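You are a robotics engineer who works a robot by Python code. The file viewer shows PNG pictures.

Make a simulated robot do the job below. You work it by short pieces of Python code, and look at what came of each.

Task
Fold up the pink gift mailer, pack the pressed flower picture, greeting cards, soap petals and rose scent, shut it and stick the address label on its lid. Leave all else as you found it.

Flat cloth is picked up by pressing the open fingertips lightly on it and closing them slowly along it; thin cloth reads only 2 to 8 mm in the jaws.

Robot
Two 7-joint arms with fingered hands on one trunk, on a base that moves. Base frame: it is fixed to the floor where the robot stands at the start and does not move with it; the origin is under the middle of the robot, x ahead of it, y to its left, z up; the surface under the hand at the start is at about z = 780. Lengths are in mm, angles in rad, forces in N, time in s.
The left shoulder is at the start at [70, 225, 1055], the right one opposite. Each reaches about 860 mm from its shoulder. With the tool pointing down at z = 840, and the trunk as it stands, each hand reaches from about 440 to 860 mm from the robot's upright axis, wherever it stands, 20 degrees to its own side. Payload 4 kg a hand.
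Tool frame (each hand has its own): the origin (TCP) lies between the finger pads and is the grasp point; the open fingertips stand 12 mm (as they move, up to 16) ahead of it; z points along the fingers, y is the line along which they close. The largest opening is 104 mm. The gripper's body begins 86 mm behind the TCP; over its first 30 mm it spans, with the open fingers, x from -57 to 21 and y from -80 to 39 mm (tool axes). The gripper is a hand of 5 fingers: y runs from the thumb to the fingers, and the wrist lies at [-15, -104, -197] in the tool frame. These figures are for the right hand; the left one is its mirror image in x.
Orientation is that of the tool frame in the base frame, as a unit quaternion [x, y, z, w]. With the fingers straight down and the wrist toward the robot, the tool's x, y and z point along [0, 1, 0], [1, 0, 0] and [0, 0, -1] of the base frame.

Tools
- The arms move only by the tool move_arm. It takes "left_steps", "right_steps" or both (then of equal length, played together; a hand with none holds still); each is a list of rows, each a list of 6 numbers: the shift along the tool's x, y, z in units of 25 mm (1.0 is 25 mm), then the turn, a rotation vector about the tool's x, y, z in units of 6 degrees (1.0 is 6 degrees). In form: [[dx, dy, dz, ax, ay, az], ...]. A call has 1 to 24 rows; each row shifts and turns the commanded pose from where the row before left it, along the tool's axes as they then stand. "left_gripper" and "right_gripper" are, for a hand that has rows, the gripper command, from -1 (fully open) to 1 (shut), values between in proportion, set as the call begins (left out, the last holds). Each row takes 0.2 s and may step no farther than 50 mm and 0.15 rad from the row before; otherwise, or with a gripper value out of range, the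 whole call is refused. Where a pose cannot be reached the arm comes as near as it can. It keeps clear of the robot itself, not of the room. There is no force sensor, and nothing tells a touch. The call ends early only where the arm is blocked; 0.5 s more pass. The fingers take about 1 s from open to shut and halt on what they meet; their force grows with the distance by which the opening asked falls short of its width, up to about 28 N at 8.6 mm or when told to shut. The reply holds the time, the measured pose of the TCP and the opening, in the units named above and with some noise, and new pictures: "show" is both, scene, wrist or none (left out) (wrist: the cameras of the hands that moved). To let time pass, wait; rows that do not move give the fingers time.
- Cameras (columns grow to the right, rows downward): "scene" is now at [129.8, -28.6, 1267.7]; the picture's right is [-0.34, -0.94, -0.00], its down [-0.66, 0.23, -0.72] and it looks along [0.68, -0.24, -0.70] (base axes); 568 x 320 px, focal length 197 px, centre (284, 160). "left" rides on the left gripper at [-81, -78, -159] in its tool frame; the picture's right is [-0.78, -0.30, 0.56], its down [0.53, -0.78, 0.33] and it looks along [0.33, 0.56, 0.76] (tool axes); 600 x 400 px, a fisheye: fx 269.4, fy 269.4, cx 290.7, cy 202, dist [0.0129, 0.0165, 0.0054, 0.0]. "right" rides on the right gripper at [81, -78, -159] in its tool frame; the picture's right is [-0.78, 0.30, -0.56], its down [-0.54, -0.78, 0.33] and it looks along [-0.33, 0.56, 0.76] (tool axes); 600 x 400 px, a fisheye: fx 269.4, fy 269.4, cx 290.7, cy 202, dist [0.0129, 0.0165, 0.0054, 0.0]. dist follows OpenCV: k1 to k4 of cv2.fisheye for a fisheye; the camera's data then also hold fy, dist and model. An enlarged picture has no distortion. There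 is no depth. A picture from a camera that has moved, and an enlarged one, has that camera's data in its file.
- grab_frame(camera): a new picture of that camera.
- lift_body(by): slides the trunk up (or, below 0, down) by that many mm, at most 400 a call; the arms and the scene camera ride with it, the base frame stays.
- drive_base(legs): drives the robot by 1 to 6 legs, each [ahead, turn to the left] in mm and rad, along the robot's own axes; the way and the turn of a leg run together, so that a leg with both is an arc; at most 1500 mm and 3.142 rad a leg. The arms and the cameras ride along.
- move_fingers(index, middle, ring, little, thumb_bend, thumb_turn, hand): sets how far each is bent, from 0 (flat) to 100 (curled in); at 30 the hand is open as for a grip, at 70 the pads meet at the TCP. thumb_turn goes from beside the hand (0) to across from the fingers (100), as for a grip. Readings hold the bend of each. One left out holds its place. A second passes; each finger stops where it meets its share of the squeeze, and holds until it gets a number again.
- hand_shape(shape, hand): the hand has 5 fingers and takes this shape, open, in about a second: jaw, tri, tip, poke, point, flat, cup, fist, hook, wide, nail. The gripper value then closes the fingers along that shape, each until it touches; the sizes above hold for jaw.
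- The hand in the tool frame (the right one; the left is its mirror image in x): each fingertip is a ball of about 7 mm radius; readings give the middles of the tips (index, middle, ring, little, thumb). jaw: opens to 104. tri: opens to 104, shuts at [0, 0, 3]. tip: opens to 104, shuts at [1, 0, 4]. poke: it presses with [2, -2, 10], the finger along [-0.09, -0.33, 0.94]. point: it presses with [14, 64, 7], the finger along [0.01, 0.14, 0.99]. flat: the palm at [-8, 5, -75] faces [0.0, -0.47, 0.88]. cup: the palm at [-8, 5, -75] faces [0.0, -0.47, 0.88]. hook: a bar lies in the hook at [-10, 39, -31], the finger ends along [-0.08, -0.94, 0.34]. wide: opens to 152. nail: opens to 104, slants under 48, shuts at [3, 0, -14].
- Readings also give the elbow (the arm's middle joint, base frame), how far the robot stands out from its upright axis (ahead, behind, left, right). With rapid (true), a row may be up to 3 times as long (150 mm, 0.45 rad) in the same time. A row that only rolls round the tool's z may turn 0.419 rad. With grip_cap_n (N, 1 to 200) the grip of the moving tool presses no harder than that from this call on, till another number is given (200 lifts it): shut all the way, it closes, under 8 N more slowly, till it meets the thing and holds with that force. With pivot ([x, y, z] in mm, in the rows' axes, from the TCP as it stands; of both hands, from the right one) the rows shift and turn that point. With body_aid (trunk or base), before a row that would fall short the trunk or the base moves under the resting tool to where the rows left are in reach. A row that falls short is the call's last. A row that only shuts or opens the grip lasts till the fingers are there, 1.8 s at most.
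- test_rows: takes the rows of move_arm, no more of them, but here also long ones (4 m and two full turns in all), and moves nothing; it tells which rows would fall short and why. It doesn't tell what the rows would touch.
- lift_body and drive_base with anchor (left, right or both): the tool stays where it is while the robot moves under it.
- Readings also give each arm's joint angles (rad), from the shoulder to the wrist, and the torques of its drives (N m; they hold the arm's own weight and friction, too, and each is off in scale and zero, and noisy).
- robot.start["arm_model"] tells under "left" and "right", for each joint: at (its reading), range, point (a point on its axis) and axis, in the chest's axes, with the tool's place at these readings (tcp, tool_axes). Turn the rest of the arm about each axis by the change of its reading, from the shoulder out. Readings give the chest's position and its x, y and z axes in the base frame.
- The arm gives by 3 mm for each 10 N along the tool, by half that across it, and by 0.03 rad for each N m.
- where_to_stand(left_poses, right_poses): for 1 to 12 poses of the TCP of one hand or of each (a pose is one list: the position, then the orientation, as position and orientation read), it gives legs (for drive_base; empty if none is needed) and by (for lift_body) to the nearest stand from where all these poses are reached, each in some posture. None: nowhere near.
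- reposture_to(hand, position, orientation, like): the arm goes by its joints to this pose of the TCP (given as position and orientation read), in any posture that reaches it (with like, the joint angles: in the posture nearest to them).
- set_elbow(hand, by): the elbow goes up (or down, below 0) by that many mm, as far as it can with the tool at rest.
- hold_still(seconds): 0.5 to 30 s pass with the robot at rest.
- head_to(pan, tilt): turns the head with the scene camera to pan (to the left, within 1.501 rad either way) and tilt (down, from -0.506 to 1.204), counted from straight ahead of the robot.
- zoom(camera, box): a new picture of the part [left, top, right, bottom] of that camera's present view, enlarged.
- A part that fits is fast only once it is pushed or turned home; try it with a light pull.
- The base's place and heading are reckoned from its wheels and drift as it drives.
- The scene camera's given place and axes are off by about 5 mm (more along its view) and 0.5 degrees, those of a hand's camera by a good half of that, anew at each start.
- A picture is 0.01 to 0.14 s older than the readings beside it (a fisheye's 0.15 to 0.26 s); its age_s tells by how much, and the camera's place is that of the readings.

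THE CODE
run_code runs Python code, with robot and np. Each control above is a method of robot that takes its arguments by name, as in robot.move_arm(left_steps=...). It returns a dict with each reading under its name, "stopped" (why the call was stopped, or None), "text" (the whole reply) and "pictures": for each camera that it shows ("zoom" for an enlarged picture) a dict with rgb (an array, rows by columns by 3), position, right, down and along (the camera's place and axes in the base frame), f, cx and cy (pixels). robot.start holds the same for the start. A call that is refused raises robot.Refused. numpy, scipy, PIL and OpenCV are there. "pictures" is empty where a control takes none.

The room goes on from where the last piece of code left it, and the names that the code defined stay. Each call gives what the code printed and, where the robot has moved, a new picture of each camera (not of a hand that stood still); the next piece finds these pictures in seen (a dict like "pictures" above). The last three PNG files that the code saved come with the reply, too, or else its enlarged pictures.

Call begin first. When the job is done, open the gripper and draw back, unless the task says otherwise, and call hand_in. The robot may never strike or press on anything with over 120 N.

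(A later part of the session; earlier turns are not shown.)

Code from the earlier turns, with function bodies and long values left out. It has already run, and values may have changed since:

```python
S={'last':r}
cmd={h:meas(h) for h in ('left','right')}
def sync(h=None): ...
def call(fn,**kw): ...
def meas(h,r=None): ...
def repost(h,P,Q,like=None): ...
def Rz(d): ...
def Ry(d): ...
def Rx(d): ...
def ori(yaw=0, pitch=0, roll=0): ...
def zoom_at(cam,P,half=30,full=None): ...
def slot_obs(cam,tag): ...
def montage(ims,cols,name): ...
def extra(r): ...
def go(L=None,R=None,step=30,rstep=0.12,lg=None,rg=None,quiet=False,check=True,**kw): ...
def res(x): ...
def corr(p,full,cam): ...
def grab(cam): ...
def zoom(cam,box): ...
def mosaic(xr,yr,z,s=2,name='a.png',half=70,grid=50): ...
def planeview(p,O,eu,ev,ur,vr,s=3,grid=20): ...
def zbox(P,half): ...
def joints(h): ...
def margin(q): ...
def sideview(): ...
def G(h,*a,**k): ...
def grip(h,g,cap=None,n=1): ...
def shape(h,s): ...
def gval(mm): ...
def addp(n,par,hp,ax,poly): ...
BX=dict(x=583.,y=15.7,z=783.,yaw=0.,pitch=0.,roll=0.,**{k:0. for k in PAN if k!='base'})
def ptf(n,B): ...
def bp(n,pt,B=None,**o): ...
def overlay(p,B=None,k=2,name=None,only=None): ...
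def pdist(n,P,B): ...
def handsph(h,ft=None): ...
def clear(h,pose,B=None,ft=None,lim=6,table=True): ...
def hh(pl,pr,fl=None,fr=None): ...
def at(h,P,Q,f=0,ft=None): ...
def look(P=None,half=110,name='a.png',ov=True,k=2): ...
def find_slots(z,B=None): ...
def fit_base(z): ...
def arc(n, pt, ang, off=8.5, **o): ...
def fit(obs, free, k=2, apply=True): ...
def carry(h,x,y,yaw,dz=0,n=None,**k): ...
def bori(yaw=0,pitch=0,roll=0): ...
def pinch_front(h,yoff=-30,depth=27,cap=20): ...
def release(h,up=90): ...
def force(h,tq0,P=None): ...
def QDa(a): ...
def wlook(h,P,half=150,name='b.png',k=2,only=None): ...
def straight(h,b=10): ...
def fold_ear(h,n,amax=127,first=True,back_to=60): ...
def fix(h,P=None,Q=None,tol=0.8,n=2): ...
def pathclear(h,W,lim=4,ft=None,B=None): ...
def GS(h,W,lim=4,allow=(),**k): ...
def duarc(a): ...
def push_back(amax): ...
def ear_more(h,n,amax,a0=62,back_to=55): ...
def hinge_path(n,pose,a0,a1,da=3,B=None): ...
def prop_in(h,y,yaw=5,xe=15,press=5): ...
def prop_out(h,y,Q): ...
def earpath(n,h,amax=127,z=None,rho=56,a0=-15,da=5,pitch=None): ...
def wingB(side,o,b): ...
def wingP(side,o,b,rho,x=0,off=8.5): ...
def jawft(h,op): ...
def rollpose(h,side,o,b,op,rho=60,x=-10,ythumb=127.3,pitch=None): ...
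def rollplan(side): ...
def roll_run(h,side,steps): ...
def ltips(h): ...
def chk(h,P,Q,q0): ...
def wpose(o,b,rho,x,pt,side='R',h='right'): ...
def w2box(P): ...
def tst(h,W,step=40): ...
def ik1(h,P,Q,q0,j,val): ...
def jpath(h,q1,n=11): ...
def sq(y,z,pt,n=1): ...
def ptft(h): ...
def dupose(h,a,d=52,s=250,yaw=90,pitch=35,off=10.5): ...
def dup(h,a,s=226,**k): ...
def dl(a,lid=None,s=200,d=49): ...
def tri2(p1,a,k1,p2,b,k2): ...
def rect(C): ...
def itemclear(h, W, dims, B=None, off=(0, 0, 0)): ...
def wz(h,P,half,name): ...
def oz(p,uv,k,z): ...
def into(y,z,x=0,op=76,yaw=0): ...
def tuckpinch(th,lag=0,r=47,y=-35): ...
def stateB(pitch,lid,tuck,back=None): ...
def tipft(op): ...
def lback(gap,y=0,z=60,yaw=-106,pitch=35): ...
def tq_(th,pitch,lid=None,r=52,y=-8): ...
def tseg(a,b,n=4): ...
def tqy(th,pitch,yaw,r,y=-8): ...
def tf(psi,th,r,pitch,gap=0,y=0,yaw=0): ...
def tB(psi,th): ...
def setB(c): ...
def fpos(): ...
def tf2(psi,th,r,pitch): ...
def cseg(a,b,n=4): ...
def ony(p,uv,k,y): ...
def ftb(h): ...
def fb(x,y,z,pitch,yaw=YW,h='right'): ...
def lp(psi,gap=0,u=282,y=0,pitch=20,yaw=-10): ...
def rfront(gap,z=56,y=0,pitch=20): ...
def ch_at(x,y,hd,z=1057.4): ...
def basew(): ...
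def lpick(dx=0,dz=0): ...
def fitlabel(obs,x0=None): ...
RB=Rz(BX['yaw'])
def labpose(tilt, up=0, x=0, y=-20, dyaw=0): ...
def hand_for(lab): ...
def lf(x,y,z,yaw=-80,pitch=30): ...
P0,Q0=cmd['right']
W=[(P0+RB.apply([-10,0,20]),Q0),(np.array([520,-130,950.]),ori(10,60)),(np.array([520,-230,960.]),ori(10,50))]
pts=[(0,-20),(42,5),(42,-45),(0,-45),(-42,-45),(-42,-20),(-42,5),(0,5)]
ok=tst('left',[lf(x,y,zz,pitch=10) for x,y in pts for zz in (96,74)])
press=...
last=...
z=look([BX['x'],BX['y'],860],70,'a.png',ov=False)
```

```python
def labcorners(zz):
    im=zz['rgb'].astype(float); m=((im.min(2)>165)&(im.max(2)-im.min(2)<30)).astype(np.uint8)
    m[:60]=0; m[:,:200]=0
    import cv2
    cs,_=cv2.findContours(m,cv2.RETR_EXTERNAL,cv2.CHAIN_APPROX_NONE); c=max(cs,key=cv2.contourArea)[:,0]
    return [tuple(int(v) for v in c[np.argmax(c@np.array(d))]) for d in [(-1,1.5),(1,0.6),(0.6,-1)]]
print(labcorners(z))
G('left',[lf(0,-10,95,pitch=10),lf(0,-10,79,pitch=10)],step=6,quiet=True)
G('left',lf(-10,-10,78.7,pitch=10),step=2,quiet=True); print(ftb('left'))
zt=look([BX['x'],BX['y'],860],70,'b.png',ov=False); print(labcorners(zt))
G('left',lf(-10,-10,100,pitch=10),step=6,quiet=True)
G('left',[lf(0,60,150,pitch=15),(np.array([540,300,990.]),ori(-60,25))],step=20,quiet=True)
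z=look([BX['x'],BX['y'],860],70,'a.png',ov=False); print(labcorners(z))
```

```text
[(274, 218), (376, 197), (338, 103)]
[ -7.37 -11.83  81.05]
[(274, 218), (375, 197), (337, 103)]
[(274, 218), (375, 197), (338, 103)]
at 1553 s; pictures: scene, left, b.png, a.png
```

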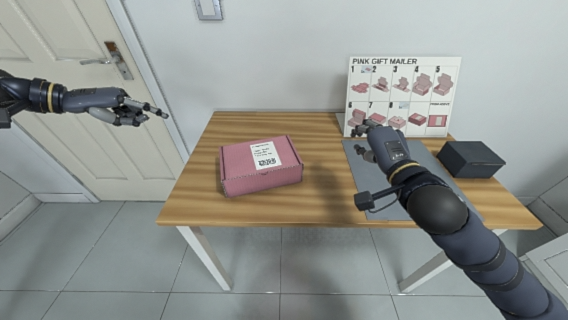

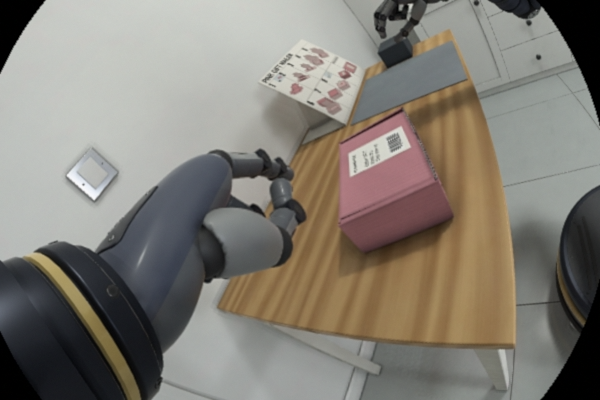

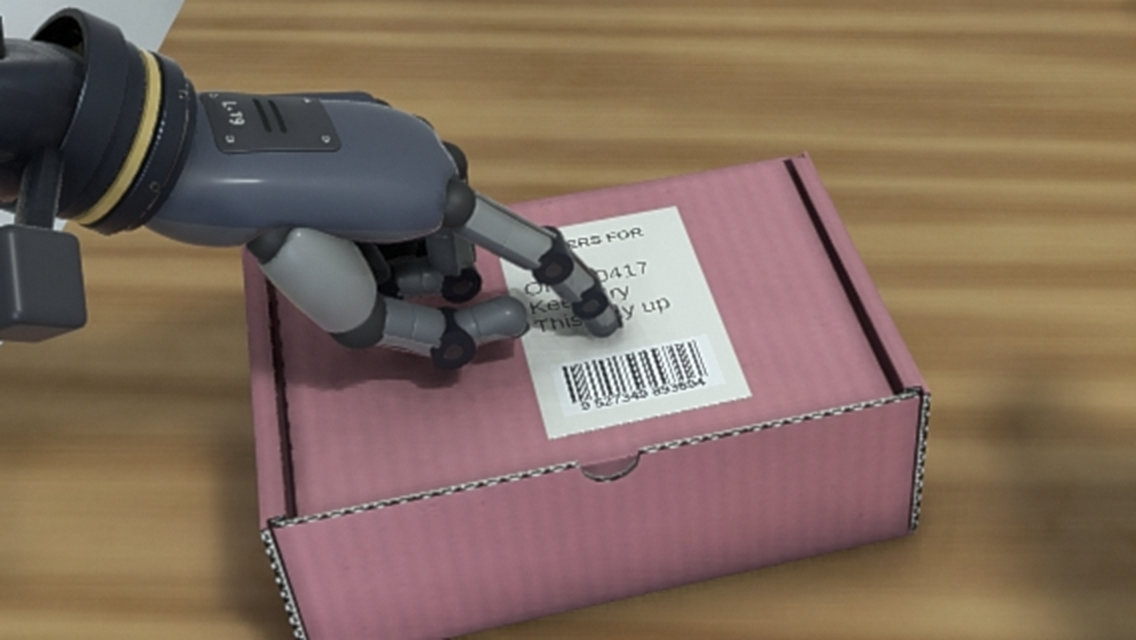

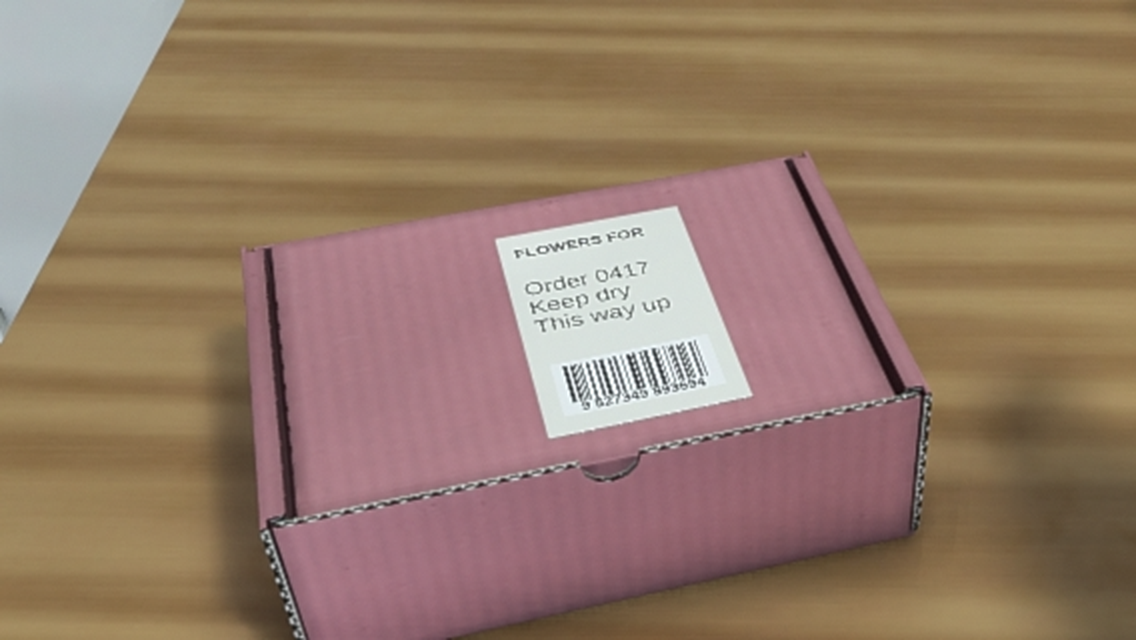

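```python
C=[w2box(oz(z,uv,2,783+h)) for uv,h in [((496,239),79),((677,206),79),((752,396),75.5),((549,438),75.5)]]
print(np.round(C,1),np.mean(C,0))
print([w2box(oz(z,uv,2,783+79)).round(1) for uv in [(243,248),(808,153),(261,530),(932,391)]])
W=[(np.array([500,-290,1000.]),ori(5,35))]
if tst('right',W): G('right',W,step=20)
shape('right','jaw'); shape('left','jaw'); sync()
grip('right',-1,cap=200,n=3); grip('left',-1,n=3)
call('drive_base',legs=[[-80,0]]); sync()
call('hold_still',seconds=10)
z=look([BX['x'],BX['y'],830],65,'a.png',ov=False)
zl=wz('left',bp('base',(0,0,50)),70,'b.png')
zr=wz('right',bp('base',(0,0,50)),70,'c.png')
print(meas('left')[0],meas('right')[0],S['last']['left_opening'],S['last']['right_opening'])
```

```text
[[ 55.1  19.7  79. ]
 [ 56.2 -56.   79. ]
 [-57.5 -57.2  75.5]
 [-58.3  18.3  75.5]] [ -1.16 -18.81  77.25]
[array([ 77.3, 118.7,  79. ]), array([  77., -119.,   79.]), array([-77.8, 118.8,  79. ]), array([ -76.5, -120.2,   79. ])]
2 every row is in reach
right fingertips at the last pose, as now bent (base frame): [[565.0, -48.0, 1011.0], [560.0, -64.0, 1012.0], [494.0, -56.0, 1051.0], [487.0, -65.0, 1055.0], [539.0, -44.0, 994.0]]
right at [ 497.66 -289.23  999.2 ] err [-2.34  0.77 -0.8 ] [-0.2   0.24 -0.02] open 16.5
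right opening 95.7 {}
left opening 95.9 {}
[459.96 303.17 992.  ] [ 418.48 -287.02  999.2 ] 95.9 95.7
at 1576 s; pictures: scene, right, left, a.png, b.png, c.png
```

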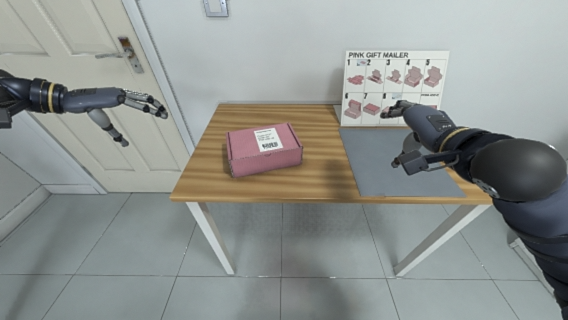

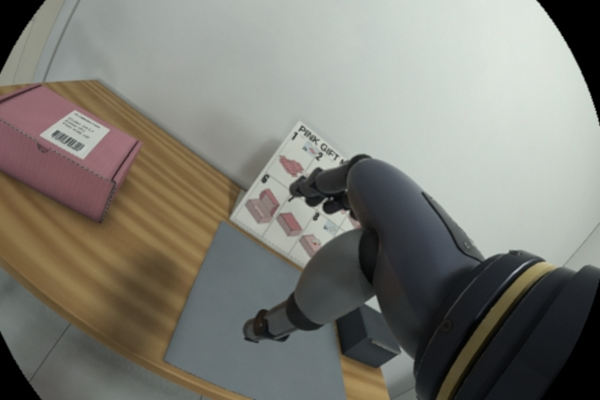

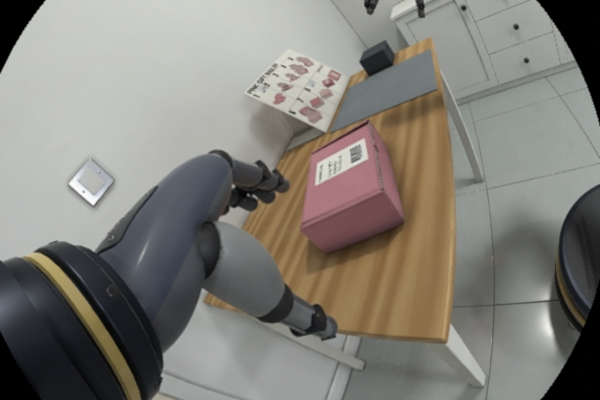

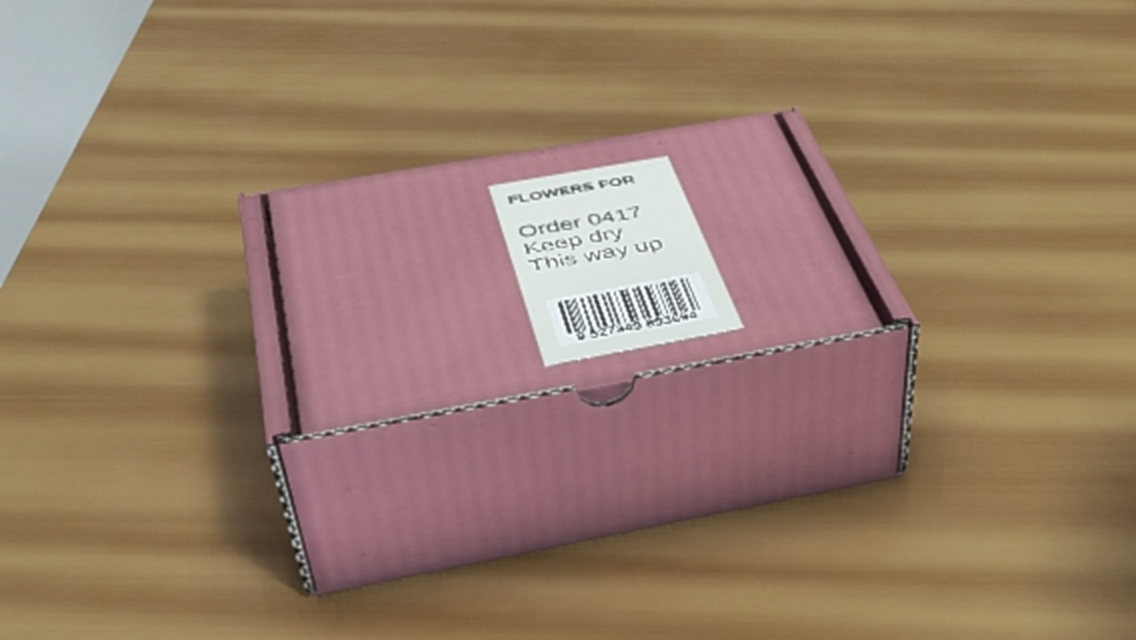

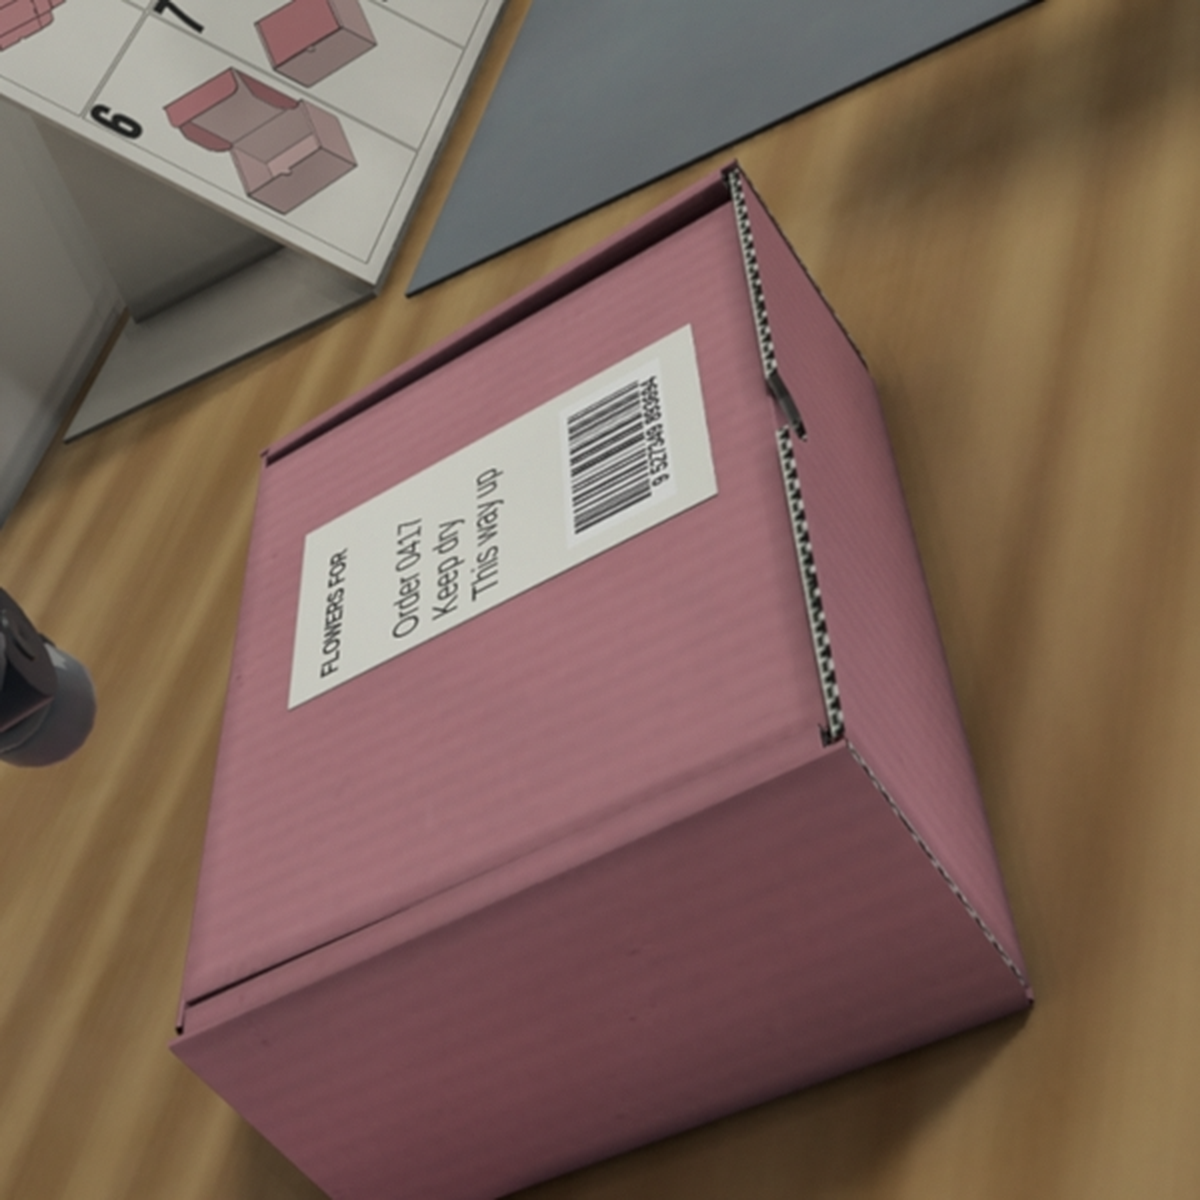

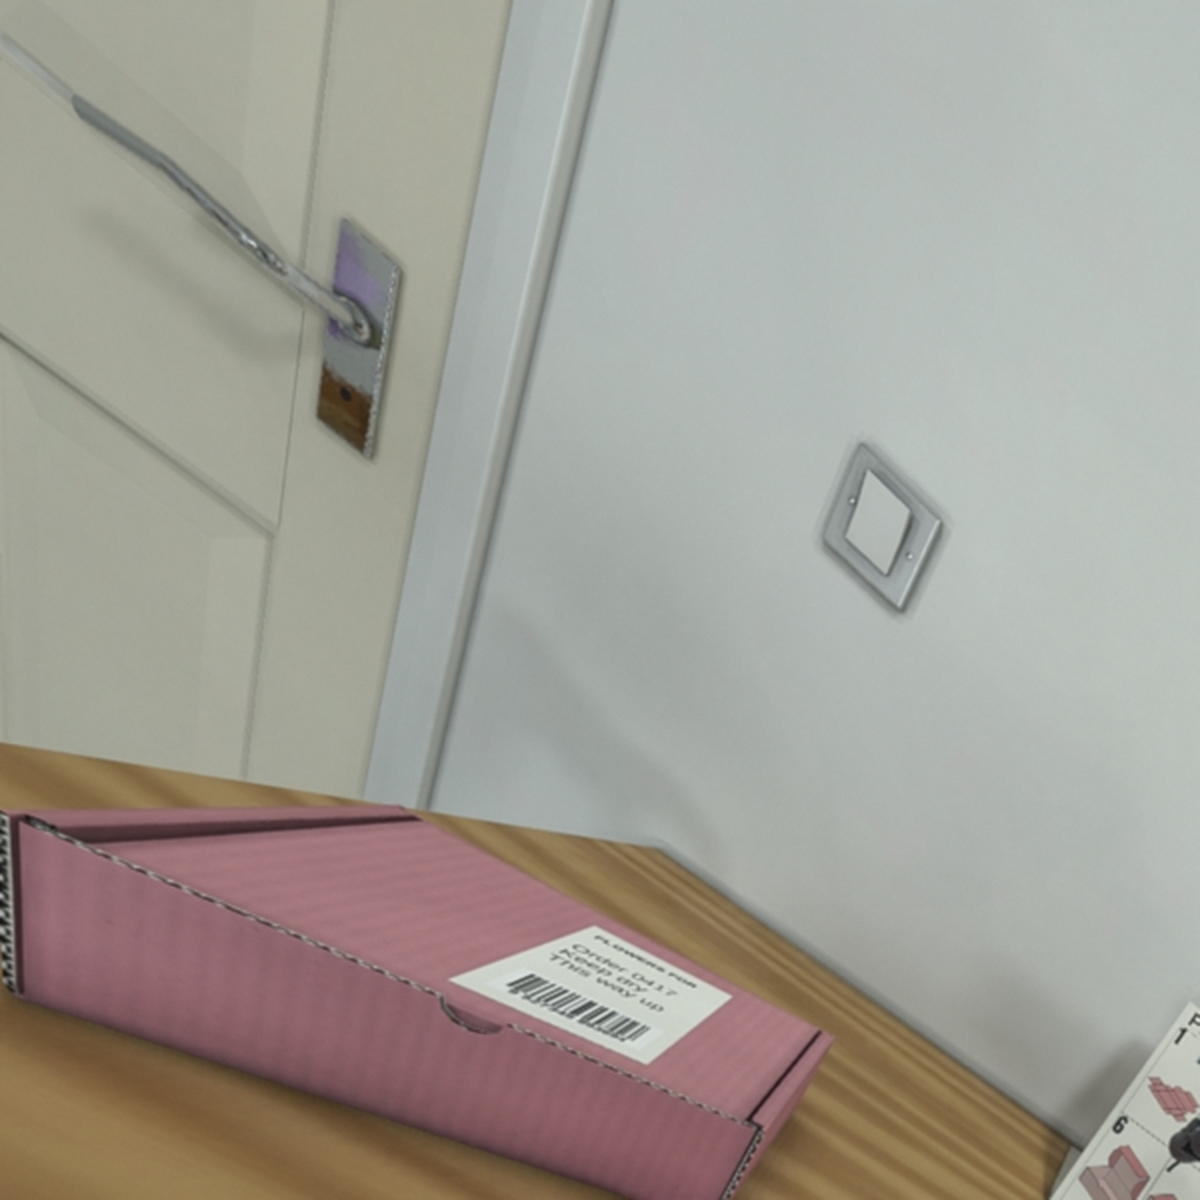

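Request:
hand_in()

```text
Handed in.
```

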